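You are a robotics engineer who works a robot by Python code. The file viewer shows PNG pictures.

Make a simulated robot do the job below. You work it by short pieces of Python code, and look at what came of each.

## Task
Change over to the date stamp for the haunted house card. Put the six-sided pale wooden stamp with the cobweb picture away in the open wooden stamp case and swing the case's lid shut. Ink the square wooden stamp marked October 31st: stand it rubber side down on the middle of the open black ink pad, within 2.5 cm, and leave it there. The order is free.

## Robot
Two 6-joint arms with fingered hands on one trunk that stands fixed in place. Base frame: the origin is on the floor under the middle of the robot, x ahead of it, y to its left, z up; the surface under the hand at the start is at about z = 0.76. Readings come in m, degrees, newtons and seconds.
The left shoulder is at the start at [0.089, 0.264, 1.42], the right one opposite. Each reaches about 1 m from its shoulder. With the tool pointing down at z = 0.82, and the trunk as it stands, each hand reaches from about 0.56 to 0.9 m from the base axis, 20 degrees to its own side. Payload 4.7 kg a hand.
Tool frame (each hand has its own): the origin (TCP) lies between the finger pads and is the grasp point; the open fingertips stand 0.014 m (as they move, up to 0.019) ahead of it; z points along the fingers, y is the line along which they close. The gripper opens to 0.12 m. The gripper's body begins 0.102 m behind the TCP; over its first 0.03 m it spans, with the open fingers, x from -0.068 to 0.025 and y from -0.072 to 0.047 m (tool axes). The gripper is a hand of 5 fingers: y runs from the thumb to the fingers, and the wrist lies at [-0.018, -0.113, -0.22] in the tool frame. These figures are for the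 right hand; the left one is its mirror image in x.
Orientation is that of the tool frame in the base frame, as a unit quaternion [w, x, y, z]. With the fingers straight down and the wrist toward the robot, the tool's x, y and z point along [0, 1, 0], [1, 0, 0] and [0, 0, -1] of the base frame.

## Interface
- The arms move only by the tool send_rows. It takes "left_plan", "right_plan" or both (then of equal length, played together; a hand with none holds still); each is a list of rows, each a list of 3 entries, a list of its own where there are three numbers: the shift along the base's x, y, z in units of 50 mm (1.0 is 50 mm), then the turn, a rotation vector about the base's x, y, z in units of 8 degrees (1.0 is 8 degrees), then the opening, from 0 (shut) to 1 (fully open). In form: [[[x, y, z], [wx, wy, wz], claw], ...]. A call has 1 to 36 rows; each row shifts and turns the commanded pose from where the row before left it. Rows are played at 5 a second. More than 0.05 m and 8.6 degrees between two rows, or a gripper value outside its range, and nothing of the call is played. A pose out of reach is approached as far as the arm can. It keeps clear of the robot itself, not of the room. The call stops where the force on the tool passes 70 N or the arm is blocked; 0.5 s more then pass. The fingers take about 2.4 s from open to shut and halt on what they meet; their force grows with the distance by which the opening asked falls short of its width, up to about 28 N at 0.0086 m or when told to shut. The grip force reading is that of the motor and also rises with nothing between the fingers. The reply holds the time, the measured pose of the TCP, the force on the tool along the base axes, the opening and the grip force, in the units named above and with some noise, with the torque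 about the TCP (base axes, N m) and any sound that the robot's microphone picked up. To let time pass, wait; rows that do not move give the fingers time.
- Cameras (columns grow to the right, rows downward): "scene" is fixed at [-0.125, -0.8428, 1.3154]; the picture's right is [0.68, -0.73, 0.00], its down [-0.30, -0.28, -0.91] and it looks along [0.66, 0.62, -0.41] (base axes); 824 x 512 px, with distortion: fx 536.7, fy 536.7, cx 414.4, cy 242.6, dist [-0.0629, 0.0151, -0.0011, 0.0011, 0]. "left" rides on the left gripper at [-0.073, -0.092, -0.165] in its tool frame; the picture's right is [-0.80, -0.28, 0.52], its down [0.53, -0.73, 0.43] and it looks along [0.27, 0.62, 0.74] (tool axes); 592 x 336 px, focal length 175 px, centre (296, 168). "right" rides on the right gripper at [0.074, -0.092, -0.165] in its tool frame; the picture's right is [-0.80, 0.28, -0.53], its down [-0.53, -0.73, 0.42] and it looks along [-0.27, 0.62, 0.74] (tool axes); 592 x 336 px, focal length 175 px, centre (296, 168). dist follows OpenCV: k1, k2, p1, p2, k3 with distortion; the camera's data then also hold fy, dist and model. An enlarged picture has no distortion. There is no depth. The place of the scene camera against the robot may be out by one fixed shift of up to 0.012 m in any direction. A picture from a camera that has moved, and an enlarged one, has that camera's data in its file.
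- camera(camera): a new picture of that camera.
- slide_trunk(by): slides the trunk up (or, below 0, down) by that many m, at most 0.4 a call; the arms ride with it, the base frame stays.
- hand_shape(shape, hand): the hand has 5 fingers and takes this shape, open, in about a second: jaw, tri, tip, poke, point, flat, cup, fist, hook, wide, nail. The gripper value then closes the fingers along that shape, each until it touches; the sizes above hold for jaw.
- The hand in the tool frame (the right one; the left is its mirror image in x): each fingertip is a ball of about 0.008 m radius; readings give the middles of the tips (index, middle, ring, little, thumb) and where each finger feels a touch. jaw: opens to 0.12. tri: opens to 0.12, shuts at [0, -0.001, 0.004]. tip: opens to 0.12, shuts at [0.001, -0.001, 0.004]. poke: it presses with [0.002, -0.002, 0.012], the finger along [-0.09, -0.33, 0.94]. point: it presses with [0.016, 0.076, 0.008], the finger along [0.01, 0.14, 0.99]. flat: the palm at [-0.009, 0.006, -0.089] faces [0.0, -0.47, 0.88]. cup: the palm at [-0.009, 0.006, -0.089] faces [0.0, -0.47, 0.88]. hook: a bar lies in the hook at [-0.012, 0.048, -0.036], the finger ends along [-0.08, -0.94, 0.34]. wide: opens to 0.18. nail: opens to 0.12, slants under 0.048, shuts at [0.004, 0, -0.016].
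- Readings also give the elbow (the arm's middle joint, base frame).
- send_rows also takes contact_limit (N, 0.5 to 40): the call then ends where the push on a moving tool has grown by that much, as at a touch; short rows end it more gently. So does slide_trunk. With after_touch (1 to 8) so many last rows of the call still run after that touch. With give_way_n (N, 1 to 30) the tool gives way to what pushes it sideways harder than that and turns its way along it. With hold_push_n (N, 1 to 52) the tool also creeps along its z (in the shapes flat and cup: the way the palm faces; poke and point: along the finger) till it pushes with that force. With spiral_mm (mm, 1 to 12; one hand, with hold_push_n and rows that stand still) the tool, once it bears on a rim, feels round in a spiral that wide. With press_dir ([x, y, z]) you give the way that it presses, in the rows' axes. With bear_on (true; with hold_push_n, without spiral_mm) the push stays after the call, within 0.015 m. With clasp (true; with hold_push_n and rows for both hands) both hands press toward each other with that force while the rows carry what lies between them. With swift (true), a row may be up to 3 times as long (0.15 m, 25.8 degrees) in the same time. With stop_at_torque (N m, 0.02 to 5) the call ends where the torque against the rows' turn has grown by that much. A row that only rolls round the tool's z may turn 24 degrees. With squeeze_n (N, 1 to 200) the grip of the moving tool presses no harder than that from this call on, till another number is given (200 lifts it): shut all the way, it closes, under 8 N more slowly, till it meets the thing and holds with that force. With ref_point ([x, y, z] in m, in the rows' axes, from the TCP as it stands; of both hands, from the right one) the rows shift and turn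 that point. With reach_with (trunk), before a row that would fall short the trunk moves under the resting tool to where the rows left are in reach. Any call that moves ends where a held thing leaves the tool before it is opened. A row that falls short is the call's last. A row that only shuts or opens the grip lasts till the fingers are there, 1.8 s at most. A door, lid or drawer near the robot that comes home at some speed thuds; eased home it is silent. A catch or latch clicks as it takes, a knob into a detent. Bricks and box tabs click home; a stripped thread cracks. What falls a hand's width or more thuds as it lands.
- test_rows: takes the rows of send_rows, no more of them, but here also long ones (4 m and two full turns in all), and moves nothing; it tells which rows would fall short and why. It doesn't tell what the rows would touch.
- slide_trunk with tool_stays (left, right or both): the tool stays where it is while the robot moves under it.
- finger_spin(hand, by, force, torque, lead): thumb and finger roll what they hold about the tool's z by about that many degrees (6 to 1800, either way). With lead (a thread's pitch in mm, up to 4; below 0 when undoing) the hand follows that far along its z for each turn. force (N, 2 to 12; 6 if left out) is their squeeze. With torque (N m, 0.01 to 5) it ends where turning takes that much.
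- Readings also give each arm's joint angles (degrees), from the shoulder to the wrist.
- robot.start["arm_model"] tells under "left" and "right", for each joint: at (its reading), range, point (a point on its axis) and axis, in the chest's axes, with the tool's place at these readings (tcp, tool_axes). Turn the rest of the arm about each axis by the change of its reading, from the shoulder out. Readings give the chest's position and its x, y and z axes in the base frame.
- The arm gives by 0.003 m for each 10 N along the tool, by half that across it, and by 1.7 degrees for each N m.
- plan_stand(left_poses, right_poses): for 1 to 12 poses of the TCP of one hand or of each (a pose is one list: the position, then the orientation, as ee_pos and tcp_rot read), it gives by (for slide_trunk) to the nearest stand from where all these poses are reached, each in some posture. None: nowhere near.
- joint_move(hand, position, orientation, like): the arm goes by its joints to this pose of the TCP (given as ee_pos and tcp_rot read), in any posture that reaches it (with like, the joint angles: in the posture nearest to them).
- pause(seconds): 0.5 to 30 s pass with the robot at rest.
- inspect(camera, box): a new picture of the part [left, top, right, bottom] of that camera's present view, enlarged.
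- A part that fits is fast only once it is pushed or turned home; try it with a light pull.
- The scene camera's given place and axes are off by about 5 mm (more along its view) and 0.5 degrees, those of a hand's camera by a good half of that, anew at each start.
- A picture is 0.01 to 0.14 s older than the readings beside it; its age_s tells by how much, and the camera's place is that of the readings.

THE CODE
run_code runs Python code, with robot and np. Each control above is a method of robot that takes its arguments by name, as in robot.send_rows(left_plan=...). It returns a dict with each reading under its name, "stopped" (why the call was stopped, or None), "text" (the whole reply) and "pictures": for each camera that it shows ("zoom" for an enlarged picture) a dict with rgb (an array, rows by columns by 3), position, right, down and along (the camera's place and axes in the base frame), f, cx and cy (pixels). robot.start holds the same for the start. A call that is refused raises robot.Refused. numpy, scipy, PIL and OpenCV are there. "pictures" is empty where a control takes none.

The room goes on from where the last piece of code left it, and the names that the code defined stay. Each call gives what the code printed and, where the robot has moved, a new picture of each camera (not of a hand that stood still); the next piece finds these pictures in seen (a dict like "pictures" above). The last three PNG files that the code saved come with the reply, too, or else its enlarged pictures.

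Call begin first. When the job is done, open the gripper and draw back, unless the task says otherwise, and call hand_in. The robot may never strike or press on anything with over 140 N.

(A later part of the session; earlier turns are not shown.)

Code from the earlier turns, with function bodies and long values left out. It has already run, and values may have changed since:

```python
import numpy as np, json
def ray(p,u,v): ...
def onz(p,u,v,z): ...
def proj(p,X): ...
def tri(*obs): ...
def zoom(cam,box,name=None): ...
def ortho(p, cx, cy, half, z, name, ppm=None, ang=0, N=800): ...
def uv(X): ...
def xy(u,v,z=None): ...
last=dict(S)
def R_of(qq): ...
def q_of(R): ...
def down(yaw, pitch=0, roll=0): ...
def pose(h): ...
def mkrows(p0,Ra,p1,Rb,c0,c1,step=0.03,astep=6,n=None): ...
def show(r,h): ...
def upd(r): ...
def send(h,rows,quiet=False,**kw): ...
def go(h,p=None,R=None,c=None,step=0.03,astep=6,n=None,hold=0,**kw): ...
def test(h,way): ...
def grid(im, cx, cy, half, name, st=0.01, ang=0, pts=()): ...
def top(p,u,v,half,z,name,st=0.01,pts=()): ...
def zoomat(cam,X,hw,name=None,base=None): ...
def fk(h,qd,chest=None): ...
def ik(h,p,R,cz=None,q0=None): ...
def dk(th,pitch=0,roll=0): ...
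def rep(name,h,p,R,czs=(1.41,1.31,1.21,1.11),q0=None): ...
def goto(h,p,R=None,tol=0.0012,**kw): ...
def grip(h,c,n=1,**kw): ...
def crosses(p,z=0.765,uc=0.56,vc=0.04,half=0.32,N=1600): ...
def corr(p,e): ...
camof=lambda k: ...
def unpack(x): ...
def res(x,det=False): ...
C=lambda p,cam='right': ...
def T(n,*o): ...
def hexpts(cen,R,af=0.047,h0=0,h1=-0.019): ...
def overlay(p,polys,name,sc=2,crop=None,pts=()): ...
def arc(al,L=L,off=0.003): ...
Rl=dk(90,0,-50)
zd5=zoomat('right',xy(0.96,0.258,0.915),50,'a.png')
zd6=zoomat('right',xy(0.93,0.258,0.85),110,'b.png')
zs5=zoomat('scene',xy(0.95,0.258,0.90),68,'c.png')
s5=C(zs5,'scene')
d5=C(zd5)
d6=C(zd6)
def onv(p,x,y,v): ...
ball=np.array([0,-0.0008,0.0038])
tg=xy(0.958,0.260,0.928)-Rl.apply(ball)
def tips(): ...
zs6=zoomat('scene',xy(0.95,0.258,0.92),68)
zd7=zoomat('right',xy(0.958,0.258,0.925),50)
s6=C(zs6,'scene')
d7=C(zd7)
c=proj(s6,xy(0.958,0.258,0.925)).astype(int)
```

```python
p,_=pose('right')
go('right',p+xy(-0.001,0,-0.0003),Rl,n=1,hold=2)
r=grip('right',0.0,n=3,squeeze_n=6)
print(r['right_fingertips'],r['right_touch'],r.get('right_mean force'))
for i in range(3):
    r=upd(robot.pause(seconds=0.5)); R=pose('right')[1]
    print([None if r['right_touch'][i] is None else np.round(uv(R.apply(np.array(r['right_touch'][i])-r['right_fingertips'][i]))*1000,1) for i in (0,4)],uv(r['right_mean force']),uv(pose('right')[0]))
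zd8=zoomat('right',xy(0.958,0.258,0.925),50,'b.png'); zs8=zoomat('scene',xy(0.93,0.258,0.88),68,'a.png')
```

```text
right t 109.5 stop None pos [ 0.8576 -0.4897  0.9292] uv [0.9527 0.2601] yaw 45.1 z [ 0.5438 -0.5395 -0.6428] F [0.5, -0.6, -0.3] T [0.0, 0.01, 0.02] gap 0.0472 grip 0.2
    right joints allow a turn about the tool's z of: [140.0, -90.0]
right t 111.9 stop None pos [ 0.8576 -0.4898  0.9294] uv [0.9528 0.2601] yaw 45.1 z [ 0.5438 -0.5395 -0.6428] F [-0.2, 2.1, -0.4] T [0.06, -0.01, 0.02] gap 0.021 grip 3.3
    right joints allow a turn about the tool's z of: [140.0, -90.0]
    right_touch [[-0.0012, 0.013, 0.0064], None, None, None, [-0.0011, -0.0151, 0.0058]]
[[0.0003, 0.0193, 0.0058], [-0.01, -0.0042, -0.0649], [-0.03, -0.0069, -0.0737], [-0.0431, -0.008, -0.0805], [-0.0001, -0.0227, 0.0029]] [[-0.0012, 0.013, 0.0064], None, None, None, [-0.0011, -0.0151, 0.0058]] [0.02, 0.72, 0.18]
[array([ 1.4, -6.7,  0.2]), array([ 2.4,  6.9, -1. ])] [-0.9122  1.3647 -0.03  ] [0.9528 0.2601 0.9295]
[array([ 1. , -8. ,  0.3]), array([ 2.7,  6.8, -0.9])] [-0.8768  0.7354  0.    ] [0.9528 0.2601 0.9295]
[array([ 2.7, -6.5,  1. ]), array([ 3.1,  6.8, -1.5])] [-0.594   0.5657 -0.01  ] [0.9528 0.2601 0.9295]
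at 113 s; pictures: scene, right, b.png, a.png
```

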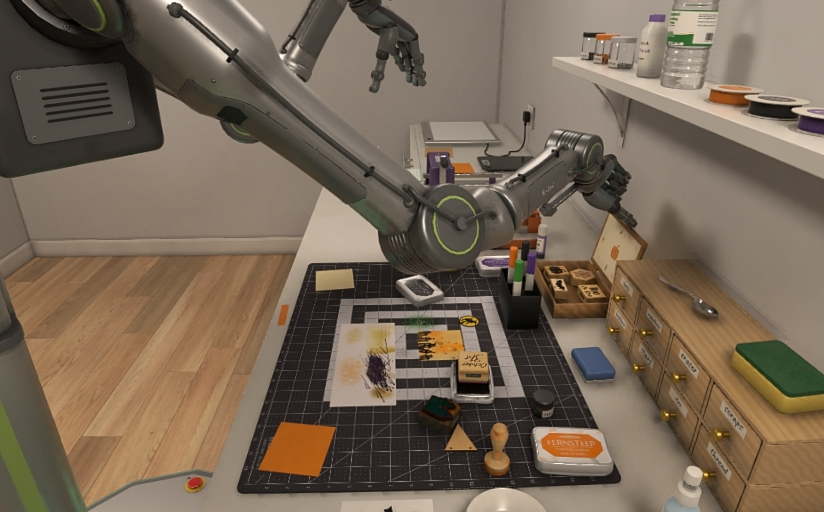

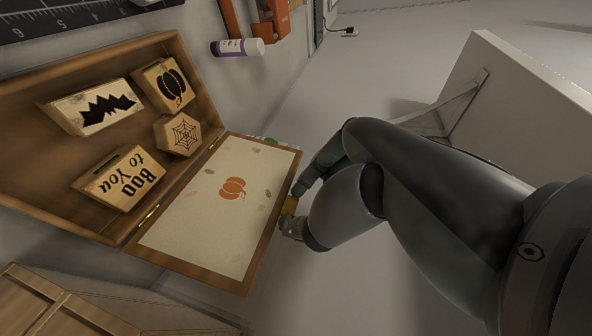

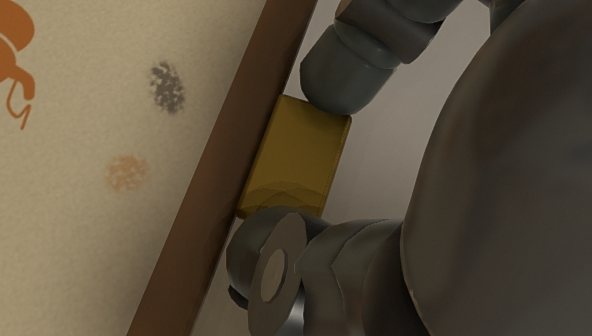

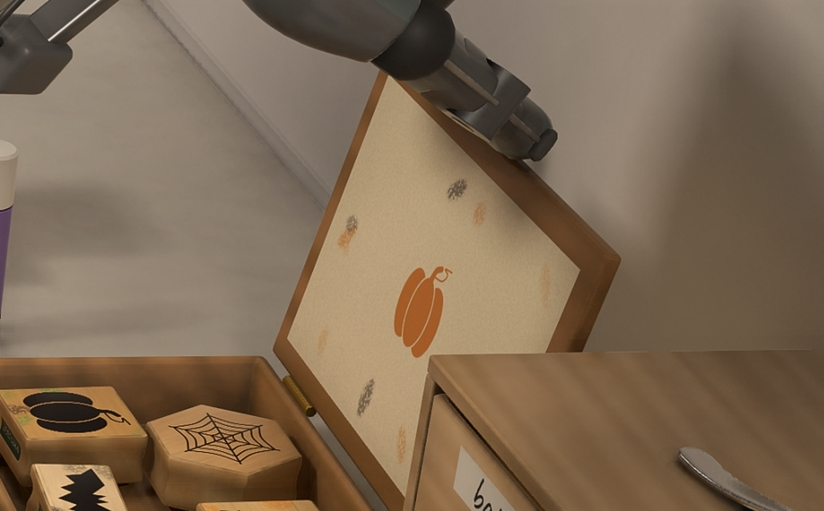

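```python
def feel(n=3):
    A=[];F=[]
    for i in range(n):
        r=upd(robot.pause(seconds=0.5)); R=pose('right')[1]
        t=r.get('right_touch') or [None]*5
        A.append([np.full(3,np.nan) if t[i] is None else uv(R.apply(np.array(t[i])-r['right_fingertips'][i]))*1000 for i in (0,4)]);F.append(uv(r['right_mean force']))
    print('touch off (index, thumb) mm',np.round(np.mean(A,0),1).tolist(),'F uvz',np.round(np.mean(F,0),2),'tcp',uv(pose('right')[0]),'gap',r['right_finger_gap'],'grip',r['right_grip_force'])
grip('right',0.33,n=3,quiet=True)
p,_=pose('right')
go('right',p+xy(0.0033,0.0,-0.0008),Rl,n=2,hold=3)
r=grip('right',0.0,n=5,squeeze_n=6)
feel(4)
zd8=zoomat('right',xy(0.958,0.258,0.925),50,'b.png')
```

```text
right t 116.3 stop None pos [ 0.8597 -0.4919  0.9295] uv [0.9557 0.2601] yaw 45.1 z [ 0.5438 -0.5395 -0.6428] F [0.4, 0.1, 0.3] T [0.02, 0.0, 0.0] gap 0.0402 grip 0.0
    right joints allow a turn about the tool's z of: [140.0, -90.0]
right t 118.4 stop None pos [ 0.8596 -0.4918  0.9291] uv [0.9556 0.2601] yaw 45.1 z [ 0.5438 -0.5395 -0.6428] F [-0.1, -0.3, -0.2] T [0.0, -0.02, 0.01] gap 0.023 grip 6.2
    right joints allow a turn about the tool's z of: [140.0, -90.0]
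    right_touch [[0.0008, 0.0125, 0.0049], None, None, None, [0.0003, -0.0158, 0.0027]]
touch off (index, thumb) mm [[0.9, -5.6, 0.8], [0.3, 7.1, 0.1]] F uvz [ 0.26 -0.27  0.13] tcp [0.9556 0.2601 0.9291] gap 0.023 grip 6.0
at 120 s; pictures: scene, b.png
```

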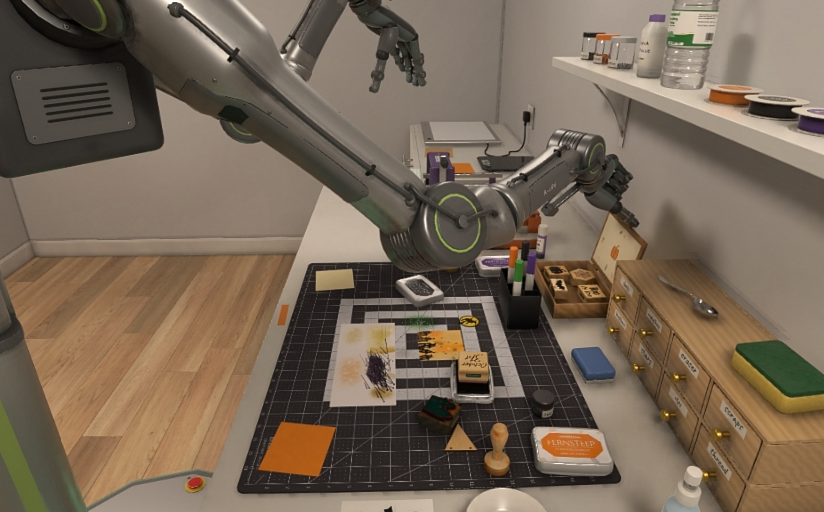

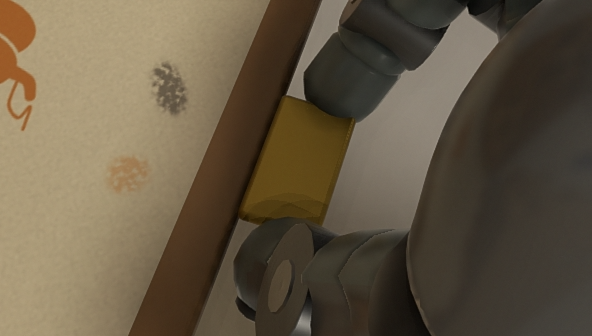

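```python
p,R=pose('right'); b0=uv(p+R.apply(ball)); Hh=np.array([0.928,0.7935]); V=b0[1]
Lr=float(np.hypot(b0[0]-Hh[0],b0[2]-Hh[1])); al=float(np.degrees(np.arctan2(Hh[0]-b0[0],b0[2]-Hh[1]))); print(b0,Lr,al)
def rollof(a): return float(np.interp(a,[-13,15,40,65,90],[-50,-41,-28,-13,2]))
def lidpose(a,dL=0):
    R=dk(90,0,rollof(a)); t=np.radians(a)
    return xy(Hh[0]-(Lr+dL)*np.sin(t),V,Hh[1]+(Lr+dL)*np.cos(t))-R.apply(ball),R
def swing(a1,da=1.5,dL=0,**kw):
    global al,Lr
    n=int(np.ceil(abs(a1-al)/da)); A=np.linspace(al,a1,n+1); rows=[]
    for i in range(n):
        pa,Ra=lidpose(A[i],dL*i/n);pb,Rb=lidpose(A[i+1],dL*(i+1)/n)
        rows+=mkrows(pa,Ra,pb,Rb,0,0,n=1)
    r=send('right',rows,**kw); Lr+=dL
    p,R=pose('right'); b=uv(p+R.apply(ball)); am=float(np.degrees(np.arctan2(Hh[0]-b[0],b[2]-Hh[1])))
    al=am if r['stopped'] else a1
    print('angle',am,'radius',np.hypot(b[0]-Hh[0],b[2]-Hh[1]))
    return r
r=swing(15,contact_limit=8)
feel()
zoomat('right',pose('right')[0],50,'b.png'); zoomat('scene',xy(0.88,0.258,0.87),85,'a.png')
```

```text
[0.9585 0.2593 0.9267] 0.13660188474366006 -12.899697858830967
right t 124.8 stop None pos [ 0.8157 -0.4464  0.9284] uv [0.8924 0.2611] yaw 44.9 z [ 0.4665 -0.4674 -0.751 ] F [0.4, -0.6, 0.8] T [0.02, -0.05, -0.02] gap 0.023 grip 5.8
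    right joints allow a turn about the tool's z of: [200.0, -140.0]
    right_touch [[0.001, 0.0119, 0.0045], None, None, None, [0.0004, -0.0158, 0.0039]]
angle 14.053129841294101 radius 0.13611961977409825
touch off (index, thumb) mm [[0.4, -6.1, 0.1], [0.7, 6.5, 0.2]] F uvz [ 0.05 -0.37  0.27] tcp [0.8924 0.2612 0.9283] gap 0.023 grip 6.0
at 126 s; pictures: scene, right, b.png, a.png
```

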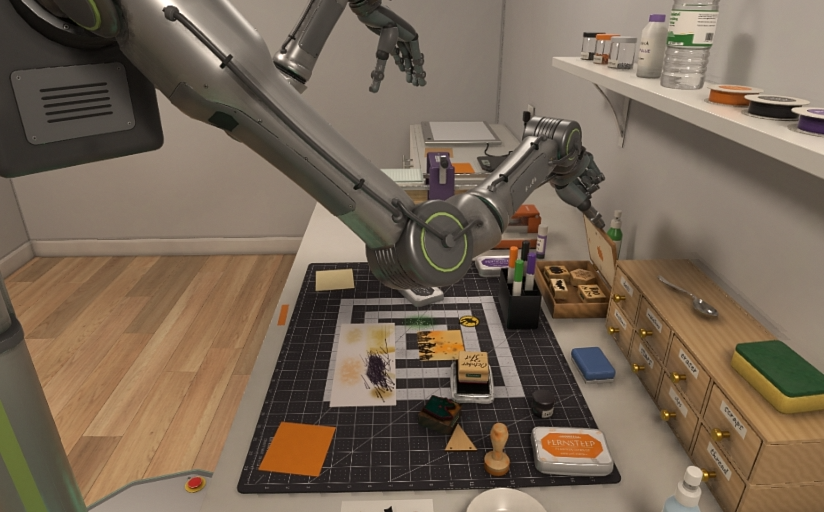

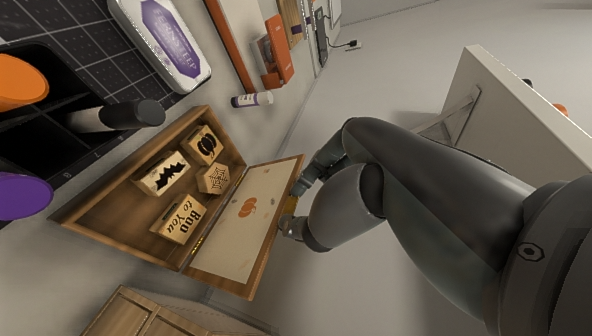

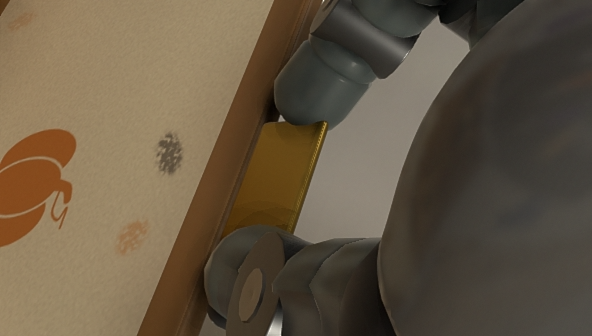

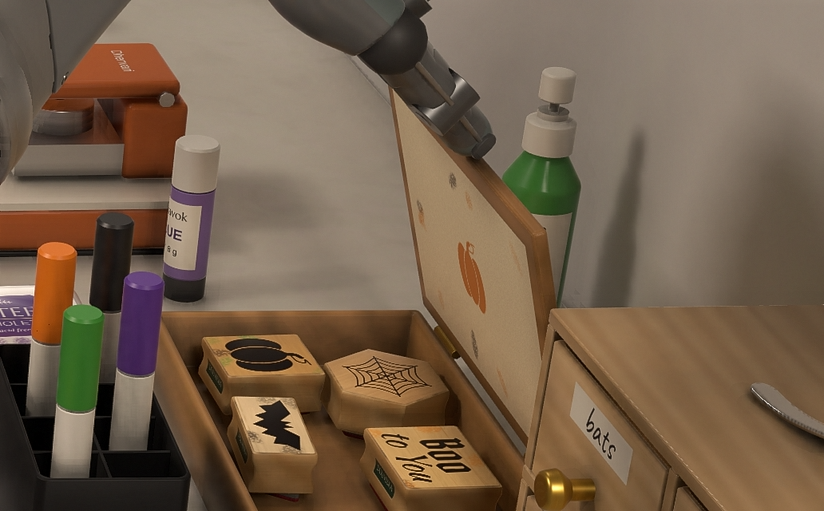

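```python
r=swing(35,contact_limit=6); feel(2)
if not r['stopped']:
    r=swing(55,contact_limit=6); feel(3)
zoomat('right',pose('right')[0],50,'b.png'); zoomat('scene',xy(0.82,0.258,0.88),95,'a.png')
```

```text
right t 129.5 stop None pos [ 0.7843 -0.4154  0.9084] uv [0.8483 0.2609] yaw 45.0 z [ 0.3611 -0.3624 -0.8592] F [0.1, 0.4, 0.0] T [0.01, 0.0, -0.01] gap 0.0229 grip 5.8
    right joints allow a turn about the tool's z of: [200.0, -130.0]
    right_touch [[0.0004, 0.0131, 0.0054], None, None, None, [0.0011, -0.0145, 0.0031]]
angle 34.85224005610515 radius 0.13603691489046274
touch off (index, thumb) mm [[1.8, -4.8, 1.0], [-0.3, 7.4, -0.2]] F uvz [ 0.12 -0.37 -0.34] tcp [0.8483 0.261  0.9085] gap 0.0229 grip 6.1
right t 132.8 stop stopped in row 9 (right hand): the held thing left the tool; the commanded pose is now the measured one pos [ 0.7721 -0.4037  0.8952] uv [0.8314 0.2605] yaw 45.0 z [ 0.2999 -0.3014 -0.9051] F [-1.2, 0.4, 0.9] T [-0.05, 0.02, 0.0] gap 0.0135 grip 5.9
    right joints allow a turn about the tool's z of: [210.0, -110.0] | stopped in row 9 (right hand): the held thing left the tool; the commanded pose is now the measured one
angle 44.02324819800706 radius 0.1366536400200654
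touch off (index, thumb) mm [[nan, nan, nan], [nan, nan, nan]] F uvz [-0.09 -0.07  0.05] tcp [0.8316 0.2606 0.8953] gap 0.0001 grip 6.1
at 134 s; pictures: scene, right, b.png, a.png
```

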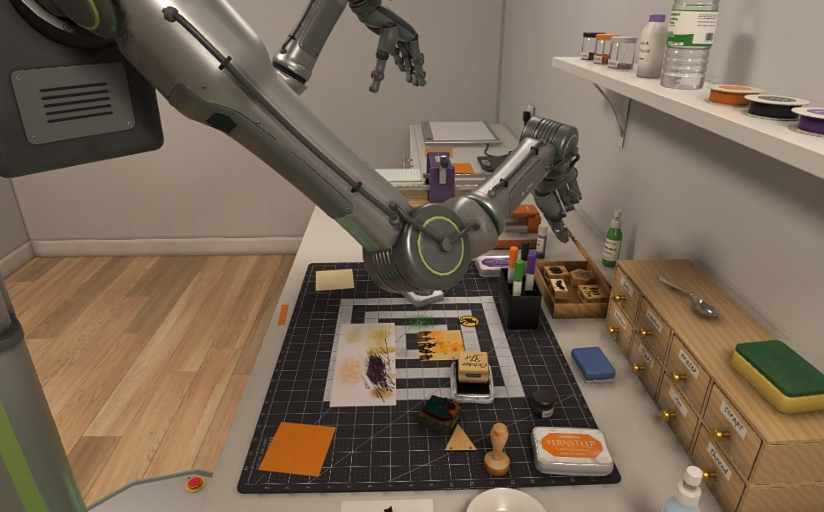

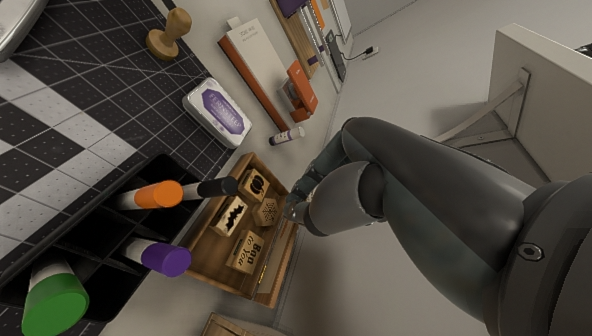

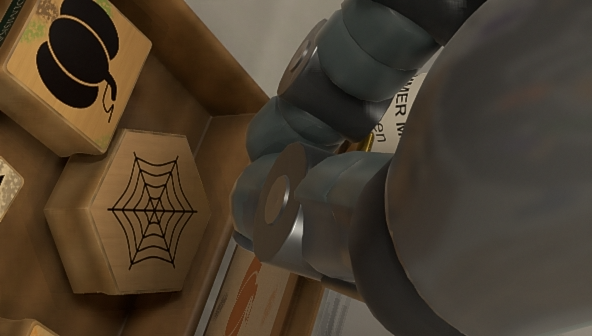

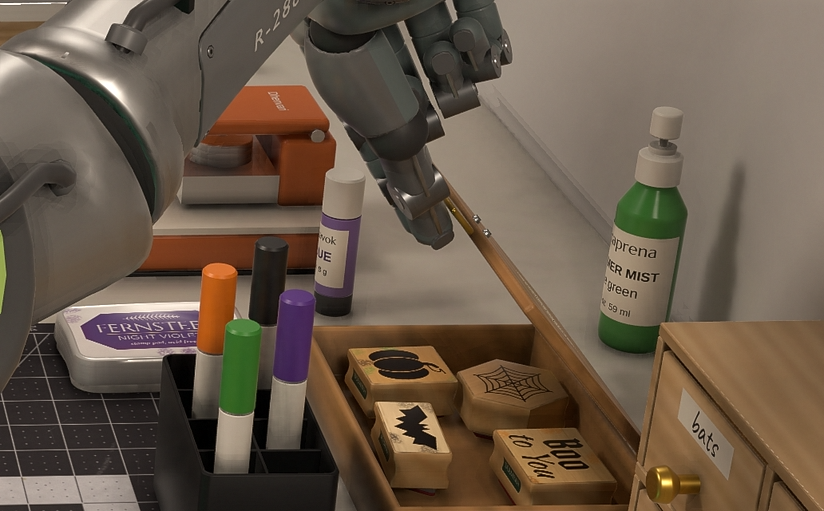

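```python
z1=zoomat('scene',xy(0.85,0.258,0.88),50,'a.png')
p,R=pose('right')
r=go('right',p+xy(-0.006,0,-0.003),R,n=4,hold=4); feel(2)
z2=zoomat('scene',xy(0.85,0.258,0.88),50,'b.png')
zoomat('left',xy(0.85,0.258,0.86),60,'c.png')
```

```text
right t 136.2 stop None pos [ 0.7671 -0.3992  0.891 ] uv [0.8247 0.2601] yaw 45.0 z [ 0.2999 -0.3014 -0.9051] F [0.2, 0.5, -0.4] T [0.02, 0.02, 0.0] gap 0.0001 grip 6.4
    right joints allow a turn about the tool's z of: [210.0, -120.0]
touch off (index, thumb) mm [[nan, nan, nan], [nan, nan, nan]] F uvz [-0.4  -0.14 -0.12] tcp [0.8248 0.2602 0.8911] gap 0.0001 grip 5.9
at 137 s; pictures: scene, right, a.png, b.png, c.png
```

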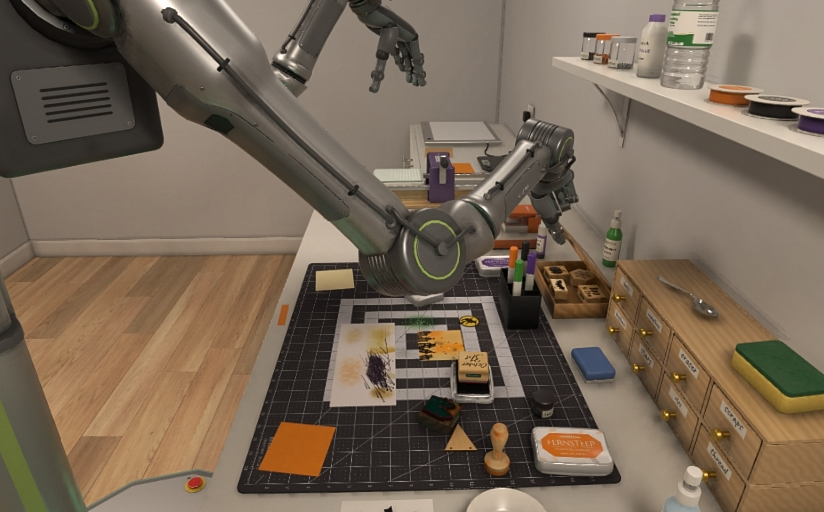

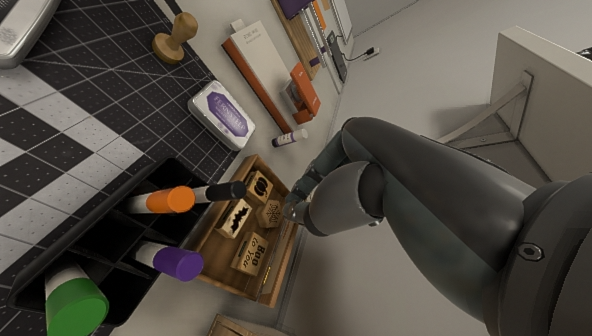

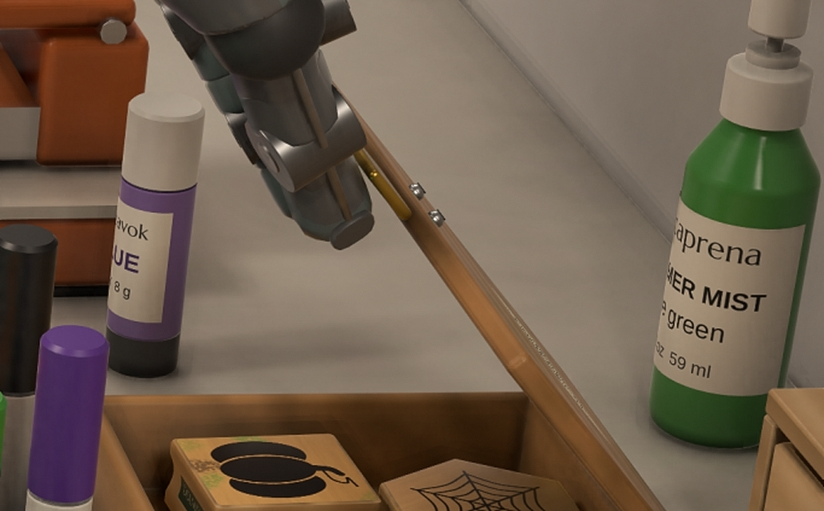

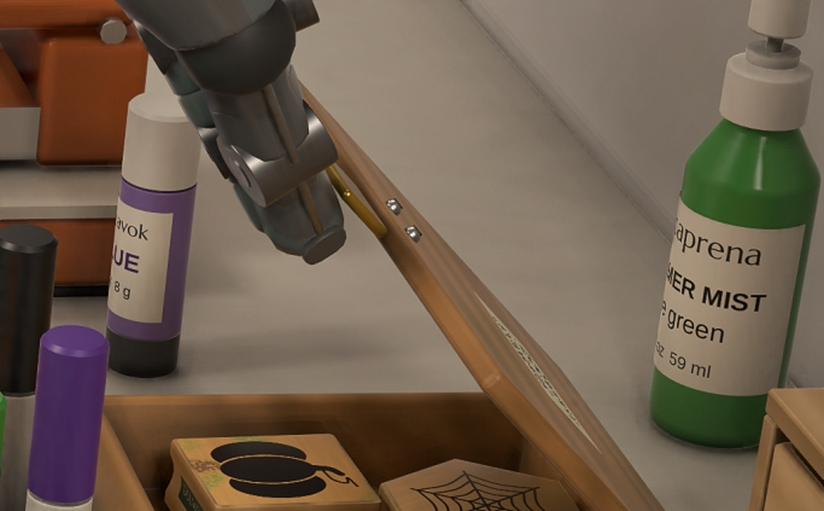

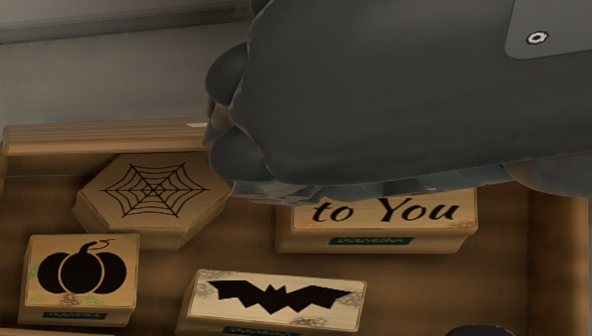

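```python
print('tab base',onv(C(z2,'scene'),385,235,0.244),'tab tip',onv(C(z2,'scene'),347,192,0.244))
p,R=pose('right'); b=uv(p+R.apply(ball)); al=float(np.degrees(np.arctan2(Hh[0]-b[0],b[2]-Hh[1]))); Lr=float(np.hypot(b[0]-Hh[0],b[2]-Hh[1])); print(al,Lr)
ro0=-float(np.degrees(np.arccos(-R.as_matrix()[2,2])))
def rollof(a): return float(np.interp(a,[47,65,80,95],[ro0,-13,-3,6]))
def swing(a1,cl,da=1.2,dL=0,**kw):
    global al,Lr
    n=max(1,int(np.ceil(abs(a1-al)/da))); A=np.linspace(al,a1,n+1); rows=[]
    for i in range(n):
        pa,Ra=lidpose(A[i],dL*i/n);pb,Rb=lidpose(A[i+1],dL*(i+1)/n)
        rows+=mkrows(pa,Ra,pb,Rb,cl,cl,n=1)
    r=send('right',rows,**kw); Lr+=dL
    p,R=pose('right'); b=uv(p+R.apply(ball)); am=float(np.degrees(np.arctan2(Hh[0]-b[0],b[2]-Hh[1])))
    al=am if r['stopped'] else a1
    print('angle',am,'radius',np.hypot(b[0]-Hh[0],b[2]-Hh[1]))
    return r
swing(al+0.5,0.0,dL=0.1365-Lr)
send('right',[[[0,0,0],[0,0,0],cc_] for cc_ in (0.05,0.1,0.15,0.15,0.15)]); print(last['right_fingertips'])
zoomat('scene',xy(0.84,0.258,0.88),50,'c.png')
r=swing(58,0.15,contact_limit=4); feel(1)
zoomat('scene',xy(0.83,0.258,0.87),50,'a.png'); zoomat('right',pose('right')[0],50,'b.png')
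```

```text
tab base [0.8454 0.244  0.8845] tab tip [0.835  0.244  0.8958]
47.179964360100875 0.13853490627550383
right t 137.8 stop None pos [ 0.7676 -0.4002  0.8892] uv [0.8258 0.2598] yaw 45.0 z [ 0.2999 -0.3014 -0.9051] F [0.2, -0.2, -0.2] T [0.03, 0.01, -0.01] gap 0.0001 grip 6.1
    right joints allow a turn about the tool's z of: [210.0, -110.0]
angle 47.48246523449063 radius 0.136519262824825
right t 139.7 stop None pos [ 0.7675 -0.4003  0.889 ] uv [0.8258 0.2596] yaw 45.0 z [ 0.2999 -0.3014 -0.9051] F [-0.3, 0.2, 0.4] T [0.02, -0.01, 0.03] gap 0.0177 grip 0.0
    right joints allow a turn about the tool's z of: [210.0, -110.0]
[[0.002, 0.0163, 0.0046], [-0.0113, -0.0037, -0.0548], [-0.0297, -0.0073, -0.0666], [-0.0436, -0.0094, -0.0737], [0.0002, -0.0187, 0.0027]]
right t 142.0 stop None pos [ 0.7583 -0.3883  0.8681] uv [0.8108 0.2616] yaw 44.9 z [ 0.2188 -0.2151 -0.9518] F [-0.6, -0.7, 0.5] T [-0.02, -0.01, 0.02] gap 0.0178 grip 0.0
    right joints allow a turn about the tool's z of: [190.0, -80.0]
    right_touch [None, None, None, None, [-0.0062, -0.0156, -0.0062]]
angle 58.552206510836015 radius 0.13605069511884077
touch off (index, thumb) mm [[nan, nan, nan], [3.2, 3.6, 9.6]] F uvz [-0.37 -0.45 -0.04] tcp [0.8107 0.2617 0.8682] gap 0.0177 grip 0.0
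at 143 s; pictures: scene, right, c.png, a.png, b.png
```

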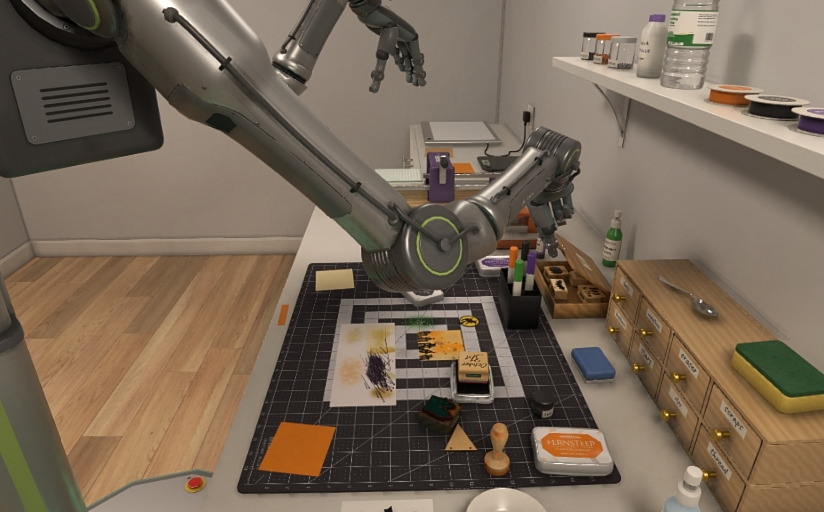

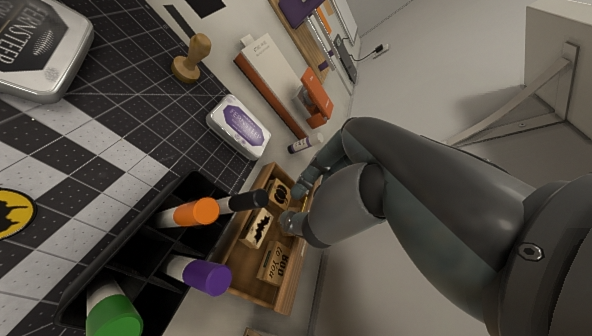

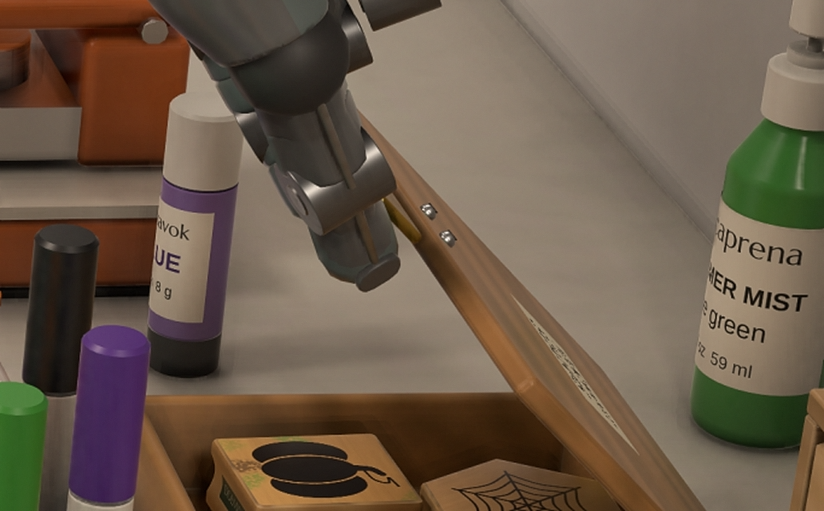

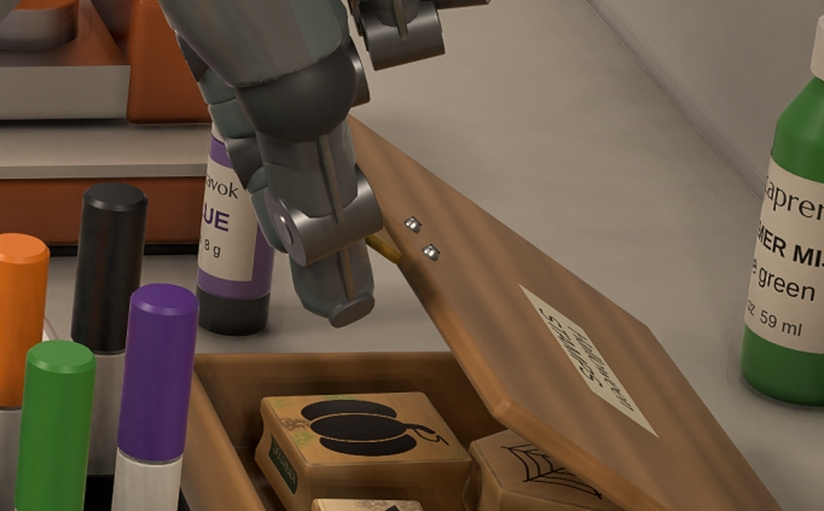

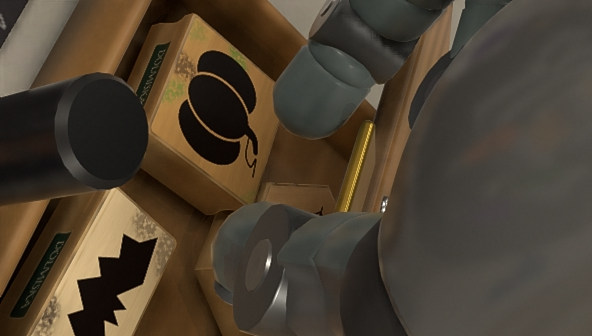

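```python
r=swing(70,0.15,contact_limit=4); feel(1); print(last.get('right_touch'))
zoomat('scene',xy(0.81,0.258,0.86),60,'c.png')
if not r['stopped']:
    r=swing(80,0.15,contact_limit=4); feel(1); print(last.get('right_touch'))
zoomat('scene',xy(0.81,0.258,0.85),70,'a.png'); zoomat('right',pose('right')[0]+[0,0,0.02],70,'b.png')
```

```text
right t 145.0 stop None pos [ 0.7492 -0.3806  0.8441] uv [0.7989 0.2606] yaw 45.0 z [ 0.1229 -0.12   -0.9851] F [-1.0, -0.5, -0.1] T [0.0, 0.03, 0.0] gap 0.0176 grip 0.0
    right joints allow a turn about the tool's z of: [170.0, -60.0]
    right_touch [None, None, None, None, [-0.003, -0.0146, -0.0062]]
angle 69.96062812370393 radius 0.1367361884308448
touch off (index, thumb) mm [[nan, nan, nan], [0.9, 3.9, 8.9]] F uvz [-0.15 -0.66 -0.06] tcp [0.7987 0.2608 0.844 ] gap 0.0188 grip 0.0
[None, None, None, None, [-0.0025, -0.0155, -0.0056]]
right t 147.8 stop None pos [ 0.7459 -0.3782  0.8197] uv [0.7949 0.26  ] yaw 45.0 z [ 0.0377 -0.0394 -0.9985] F [-0.3, 0.1, -0.3] T [0.01, 0.0, 0.0] gap 0.0173 grip 0.0
    right joints allow a turn about the tool's z of: [160.0, -40.0]
    right_touch [None, None, None, None, [-0.0007, -0.0145, -0.0072]]
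angle 80.43250249306193 radius 0.13480949665284744
touch off (index, thumb) mm [[nan, nan, nan], [0.3, 5.4, 11.5]] F uvz [-0.08 -0.45 -0.23] tcp [0.795  0.26   0.8199] gap 0.0174 grip 0.1
[None, None, None, None, [-0.0007, -0.0137, -0.0081]]
at 148 s; pictures: scene, right, c.png, a.png, b.png
```

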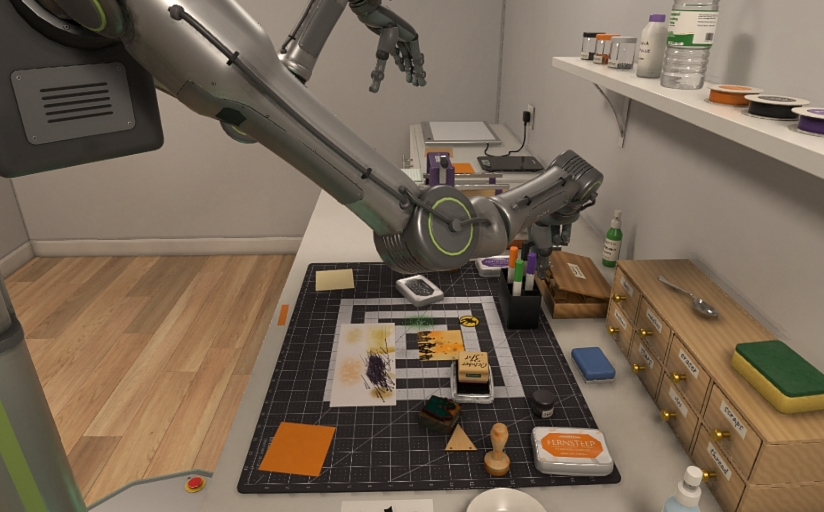

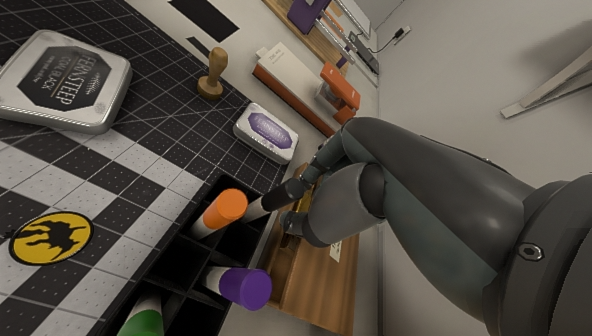

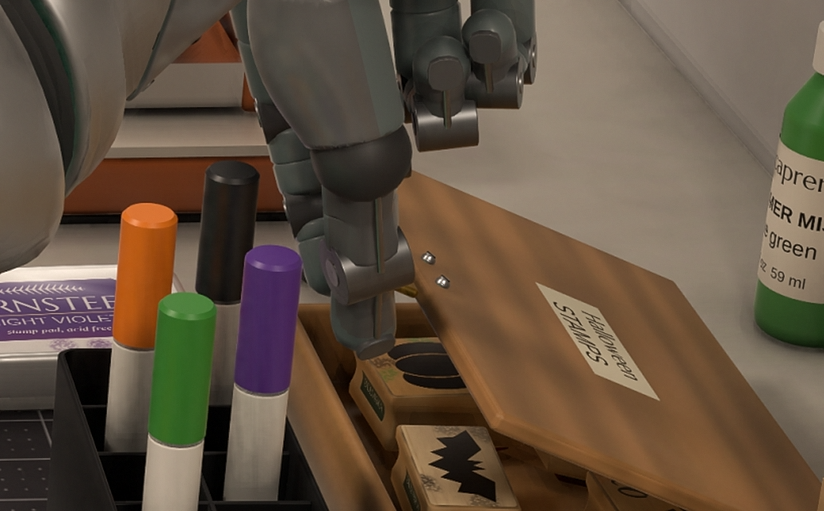

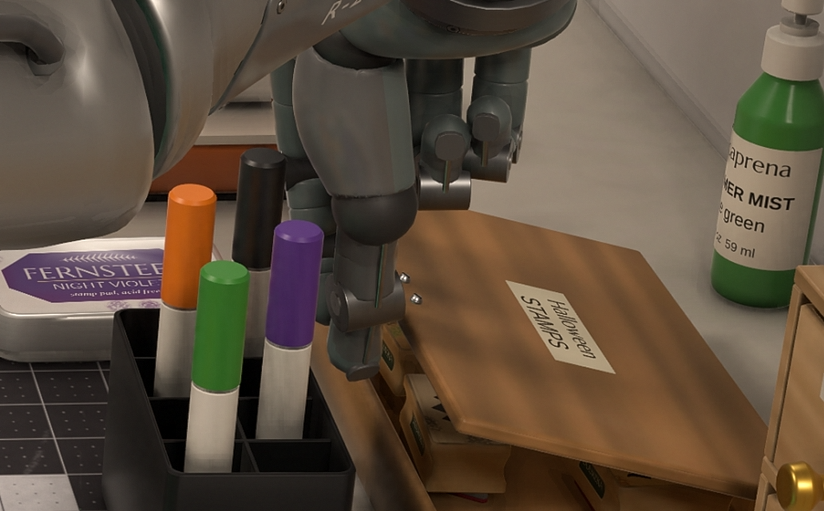

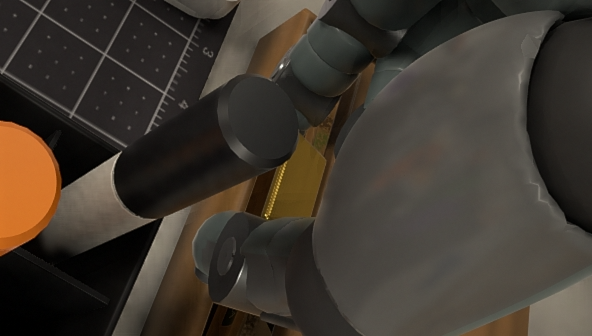

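```python
zs9=zoomat('scene',xy(0.81,0.24,0.81),68); zd9=zoomat('right',pose('right')[0],50)
s9=C(zs9,'scene');d9=C(zd9)
rimo=[xy(0.804,0.167,0.792),xy(0.927,0.167,0.792),xy(0.927,0.350,0.792),xy(0.804,0.350,0.792)]
c=proj(s9,xy(0.80,0.24,0.81)).astype(int); print(c,[uv(t) for t in tips()])
overlay(s9,[rimo],'a.png',3,(c[0]-140,c[1]-130,c[0]+160,c[1]+170),tips())
overlay(d9,[rimo],'b.png',2,None,tips())
```

```text
[364 233] [array([0.7933, 0.2763, 0.8152]), array([0.795 , 0.2409, 0.8165])]
at 148 s; pictures: a.png, b.png
```

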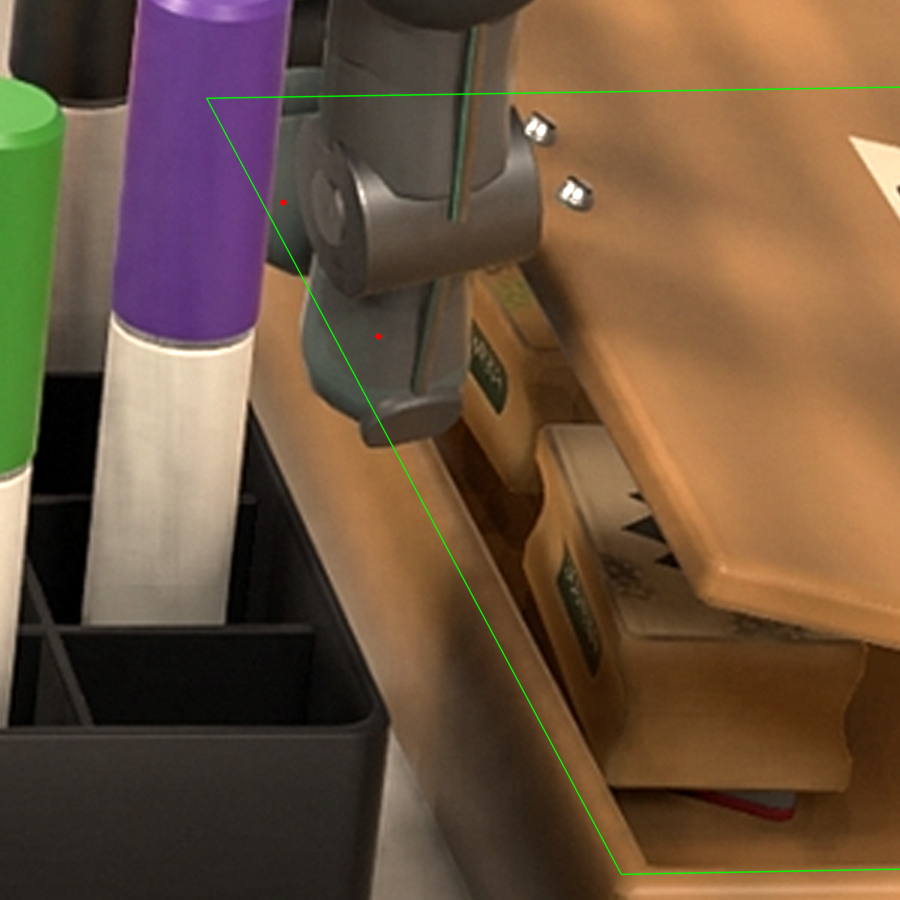

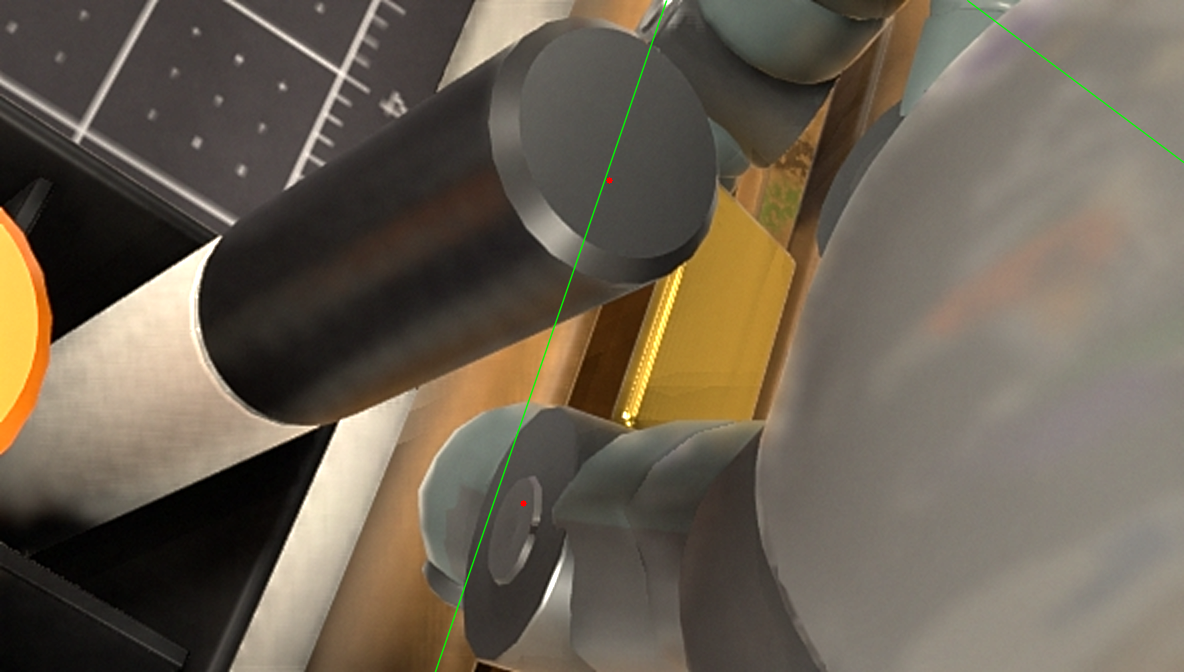

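```python
r=swing(89,0.15,da=0.7,dL=0.0008,contact_limit=3); feel(1); print(last.get('right_touch'))
zoomat('scene',xy(0.83,0.24,0.81),68,'c.png')
if not r['stopped']:
    r=swing(96.5,0.15,da=0.4,dL=0.0,contact_limit=3); feel(2); print(last.get('right_touch'))
zoomat('scene',xy(0.83,0.24,0.81),68,'a.png'); zoomat('right',pose('right')[0]+[0,0,0.02],70,'b.png')
```

```text
right t 151.5 stop None pos [ 0.7432 -0.376   0.7992] uv [0.7914 0.2596] yaw 45.0 z [-0.0205  0.0236 -0.9995] F [-0.2, 0.2, 0.4] T [0.03, 0.02, 0.01] gap 0.0174 grip 0.1
    right joints allow a turn about the tool's z of: [150.0, -20.0]
    right_touch [None, None, None, None, [-0.0001, -0.0124, -0.0067]]
angle 89.20380198427713 radius 0.13673831535317077
touch off (index, thumb) mm [[nan, nan, nan], [nan, nan, nan]] F uvz [-0.08 -0.19 -0.12] tcp [0.7914 0.2596 0.7993] gap 0.0193 grip 0.1
[None, None, None, None, [-0.0001, -0.0124, -0.0067]]
right t 156.2 stop None pos [ 0.7442 -0.3755  0.7822] uv [0.7917 0.2607] yaw 45.1 z [-0.0702  0.0657 -0.9954] F [-0.7, 1.0, 1.0] T [-0.04, 0.0, -0.03] gap 0.0188 grip 0.2
    right joints allow a turn about the tool's z of: [140.0, -10.0]
    right_touch [None, None, None, None, [-0.0104, -0.0293, -0.0168]]
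angle 96.2989963987243 radius 0.1374453272698406
touch off (index, thumb) mm [[nan, nan, nan], [10.1, -9.9, 20.2]] F uvz [-0.5  -0.23  0.52] tcp [0.7919 0.2609 0.7819] gap 0.0185 grip 0.1
[None, None, None, None, [-0.0086, -0.0295, -0.0174]]
at 157 s; pictures: scene, right, c.png, a.png, b.png
```

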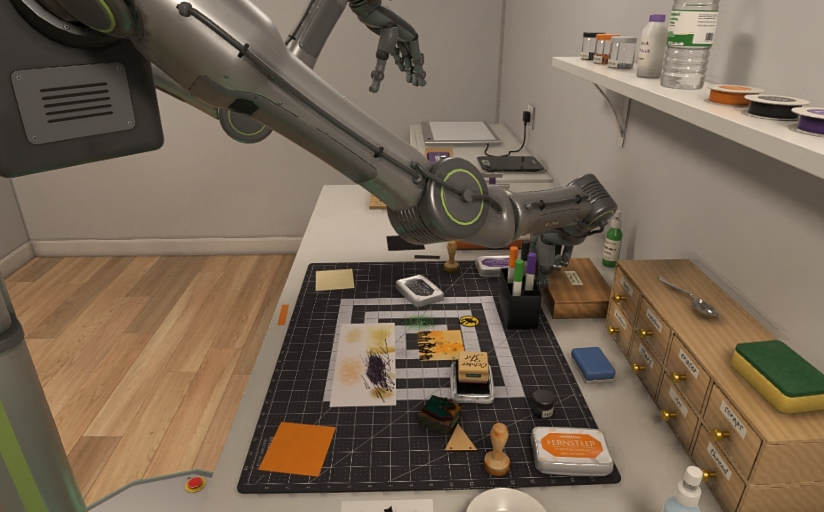

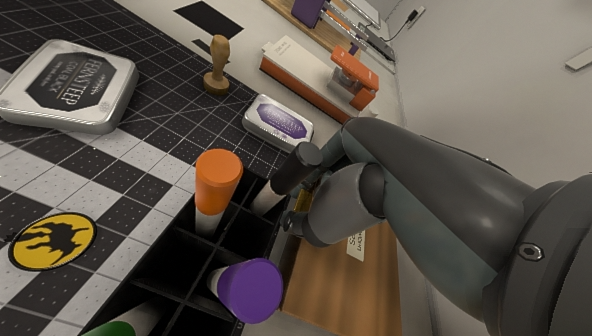

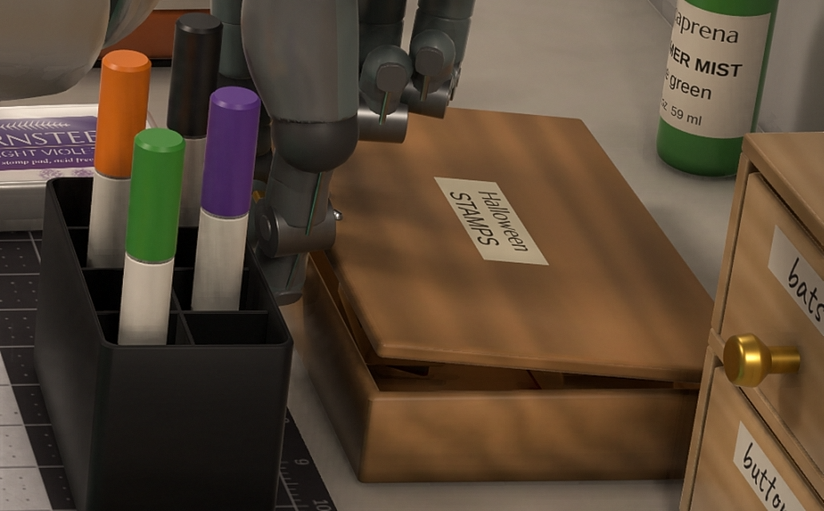

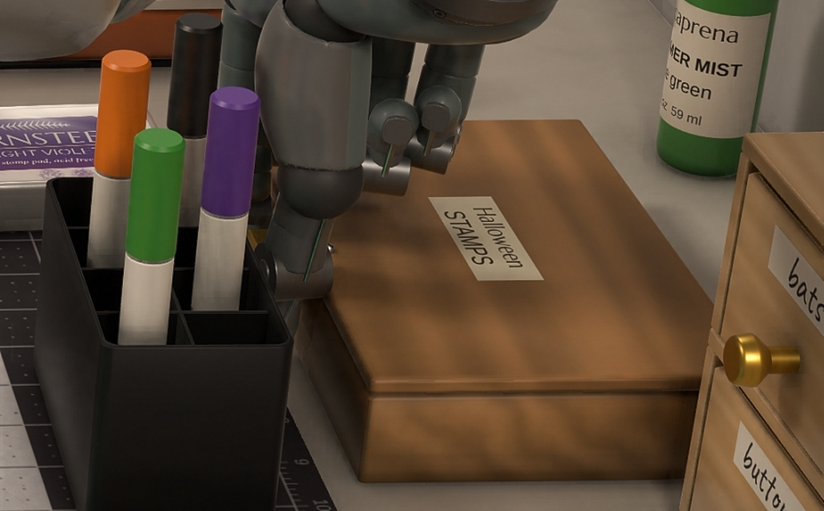

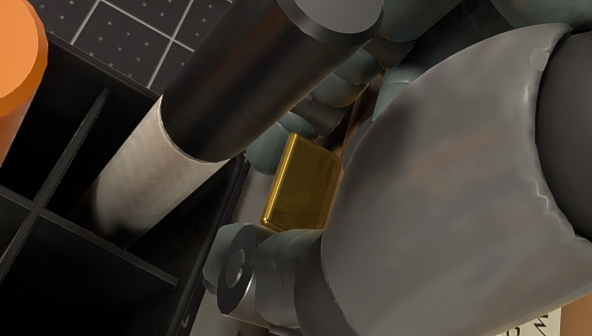

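```python
p,R=pose('right')
go('right',p+xy(-0.003,-0.001,0.0),R,n=2,hold=1)
r=send('right',[[[0,0,0],[0,0,0],cc_] for cc_ in (0.22,0.30,0.37,0.37,0.37)]); print(r['right_fingertips'],r.get('right_touch'))
p,R=pose('right')
r=go('right',p+[0,0,0.035],R,step=0.003,contact_limit=2.5)
if not r['stopped']:
    r=go('right',xy(0.795,0.262,0.95),dk(88,0,0),step=0.012)
zoomat('scene',xy(0.83,0.24,0.81),68,'a.png'); zf=zoomat('right',xy(0.85,0.26,0.79),80,'b.png')
```

```text
right t 158.0 stop None pos [ 0.74   -0.3744  0.7819] uv [0.788  0.2585] yaw 45.1 z [-0.0702  0.0657 -0.9954] F [0.5, 0.6, -0.6] T [-0.01, 0.02, 0.03] gap 0.0189 grip 0.1
    right joints allow a turn about the tool's z of: [140.0, -10.0]
right t 159.9 stop None pos [ 0.74   -0.3744  0.7818] uv [0.788  0.2585] yaw 45.1 z [-0.0702  0.0657 -0.9954] F [-0.5, 0.2, 1.1] T [-0.02, 0.0, -0.06] gap 0.0441 grip 0.0
    right joints allow a turn about the tool's z of: [140.0, -10.0]
[[0.0003, 0.0298, 0.0042], [-0.011, -0.0038, -0.0562], [-0.0297, -0.0073, -0.0666], [-0.0436, -0.0094, -0.0737], [0.0004, -0.0312, 0.0027]] None
right t 162.9 stop None pos [ 0.7413 -0.3743  0.8171] uv [0.7888 0.2595] yaw 45.1 z [-0.0702  0.0657 -0.9954] F [-0.4, 0.1, -1.5] T [0.01, -0.02, 0.01] gap 0.0441 grip 0.0
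    right joints allow a turn about the tool's z of: [150.0, -20.0]
right t 165.8 stop None pos [ 0.7481 -0.3774  0.952 ] uv [0.7958 0.2621] yaw 43.0 z [-0.0018  0.0008 -1.    ] F [0.0, -0.7, -0.2] T [0.03, 0.0, -0.02] gap 0.0441 grip 0.1
    right joints allow a turn about the tool's z of: [140.0, -60.0]
at 166 s; pictures: scene, right, a.png, b.png
```

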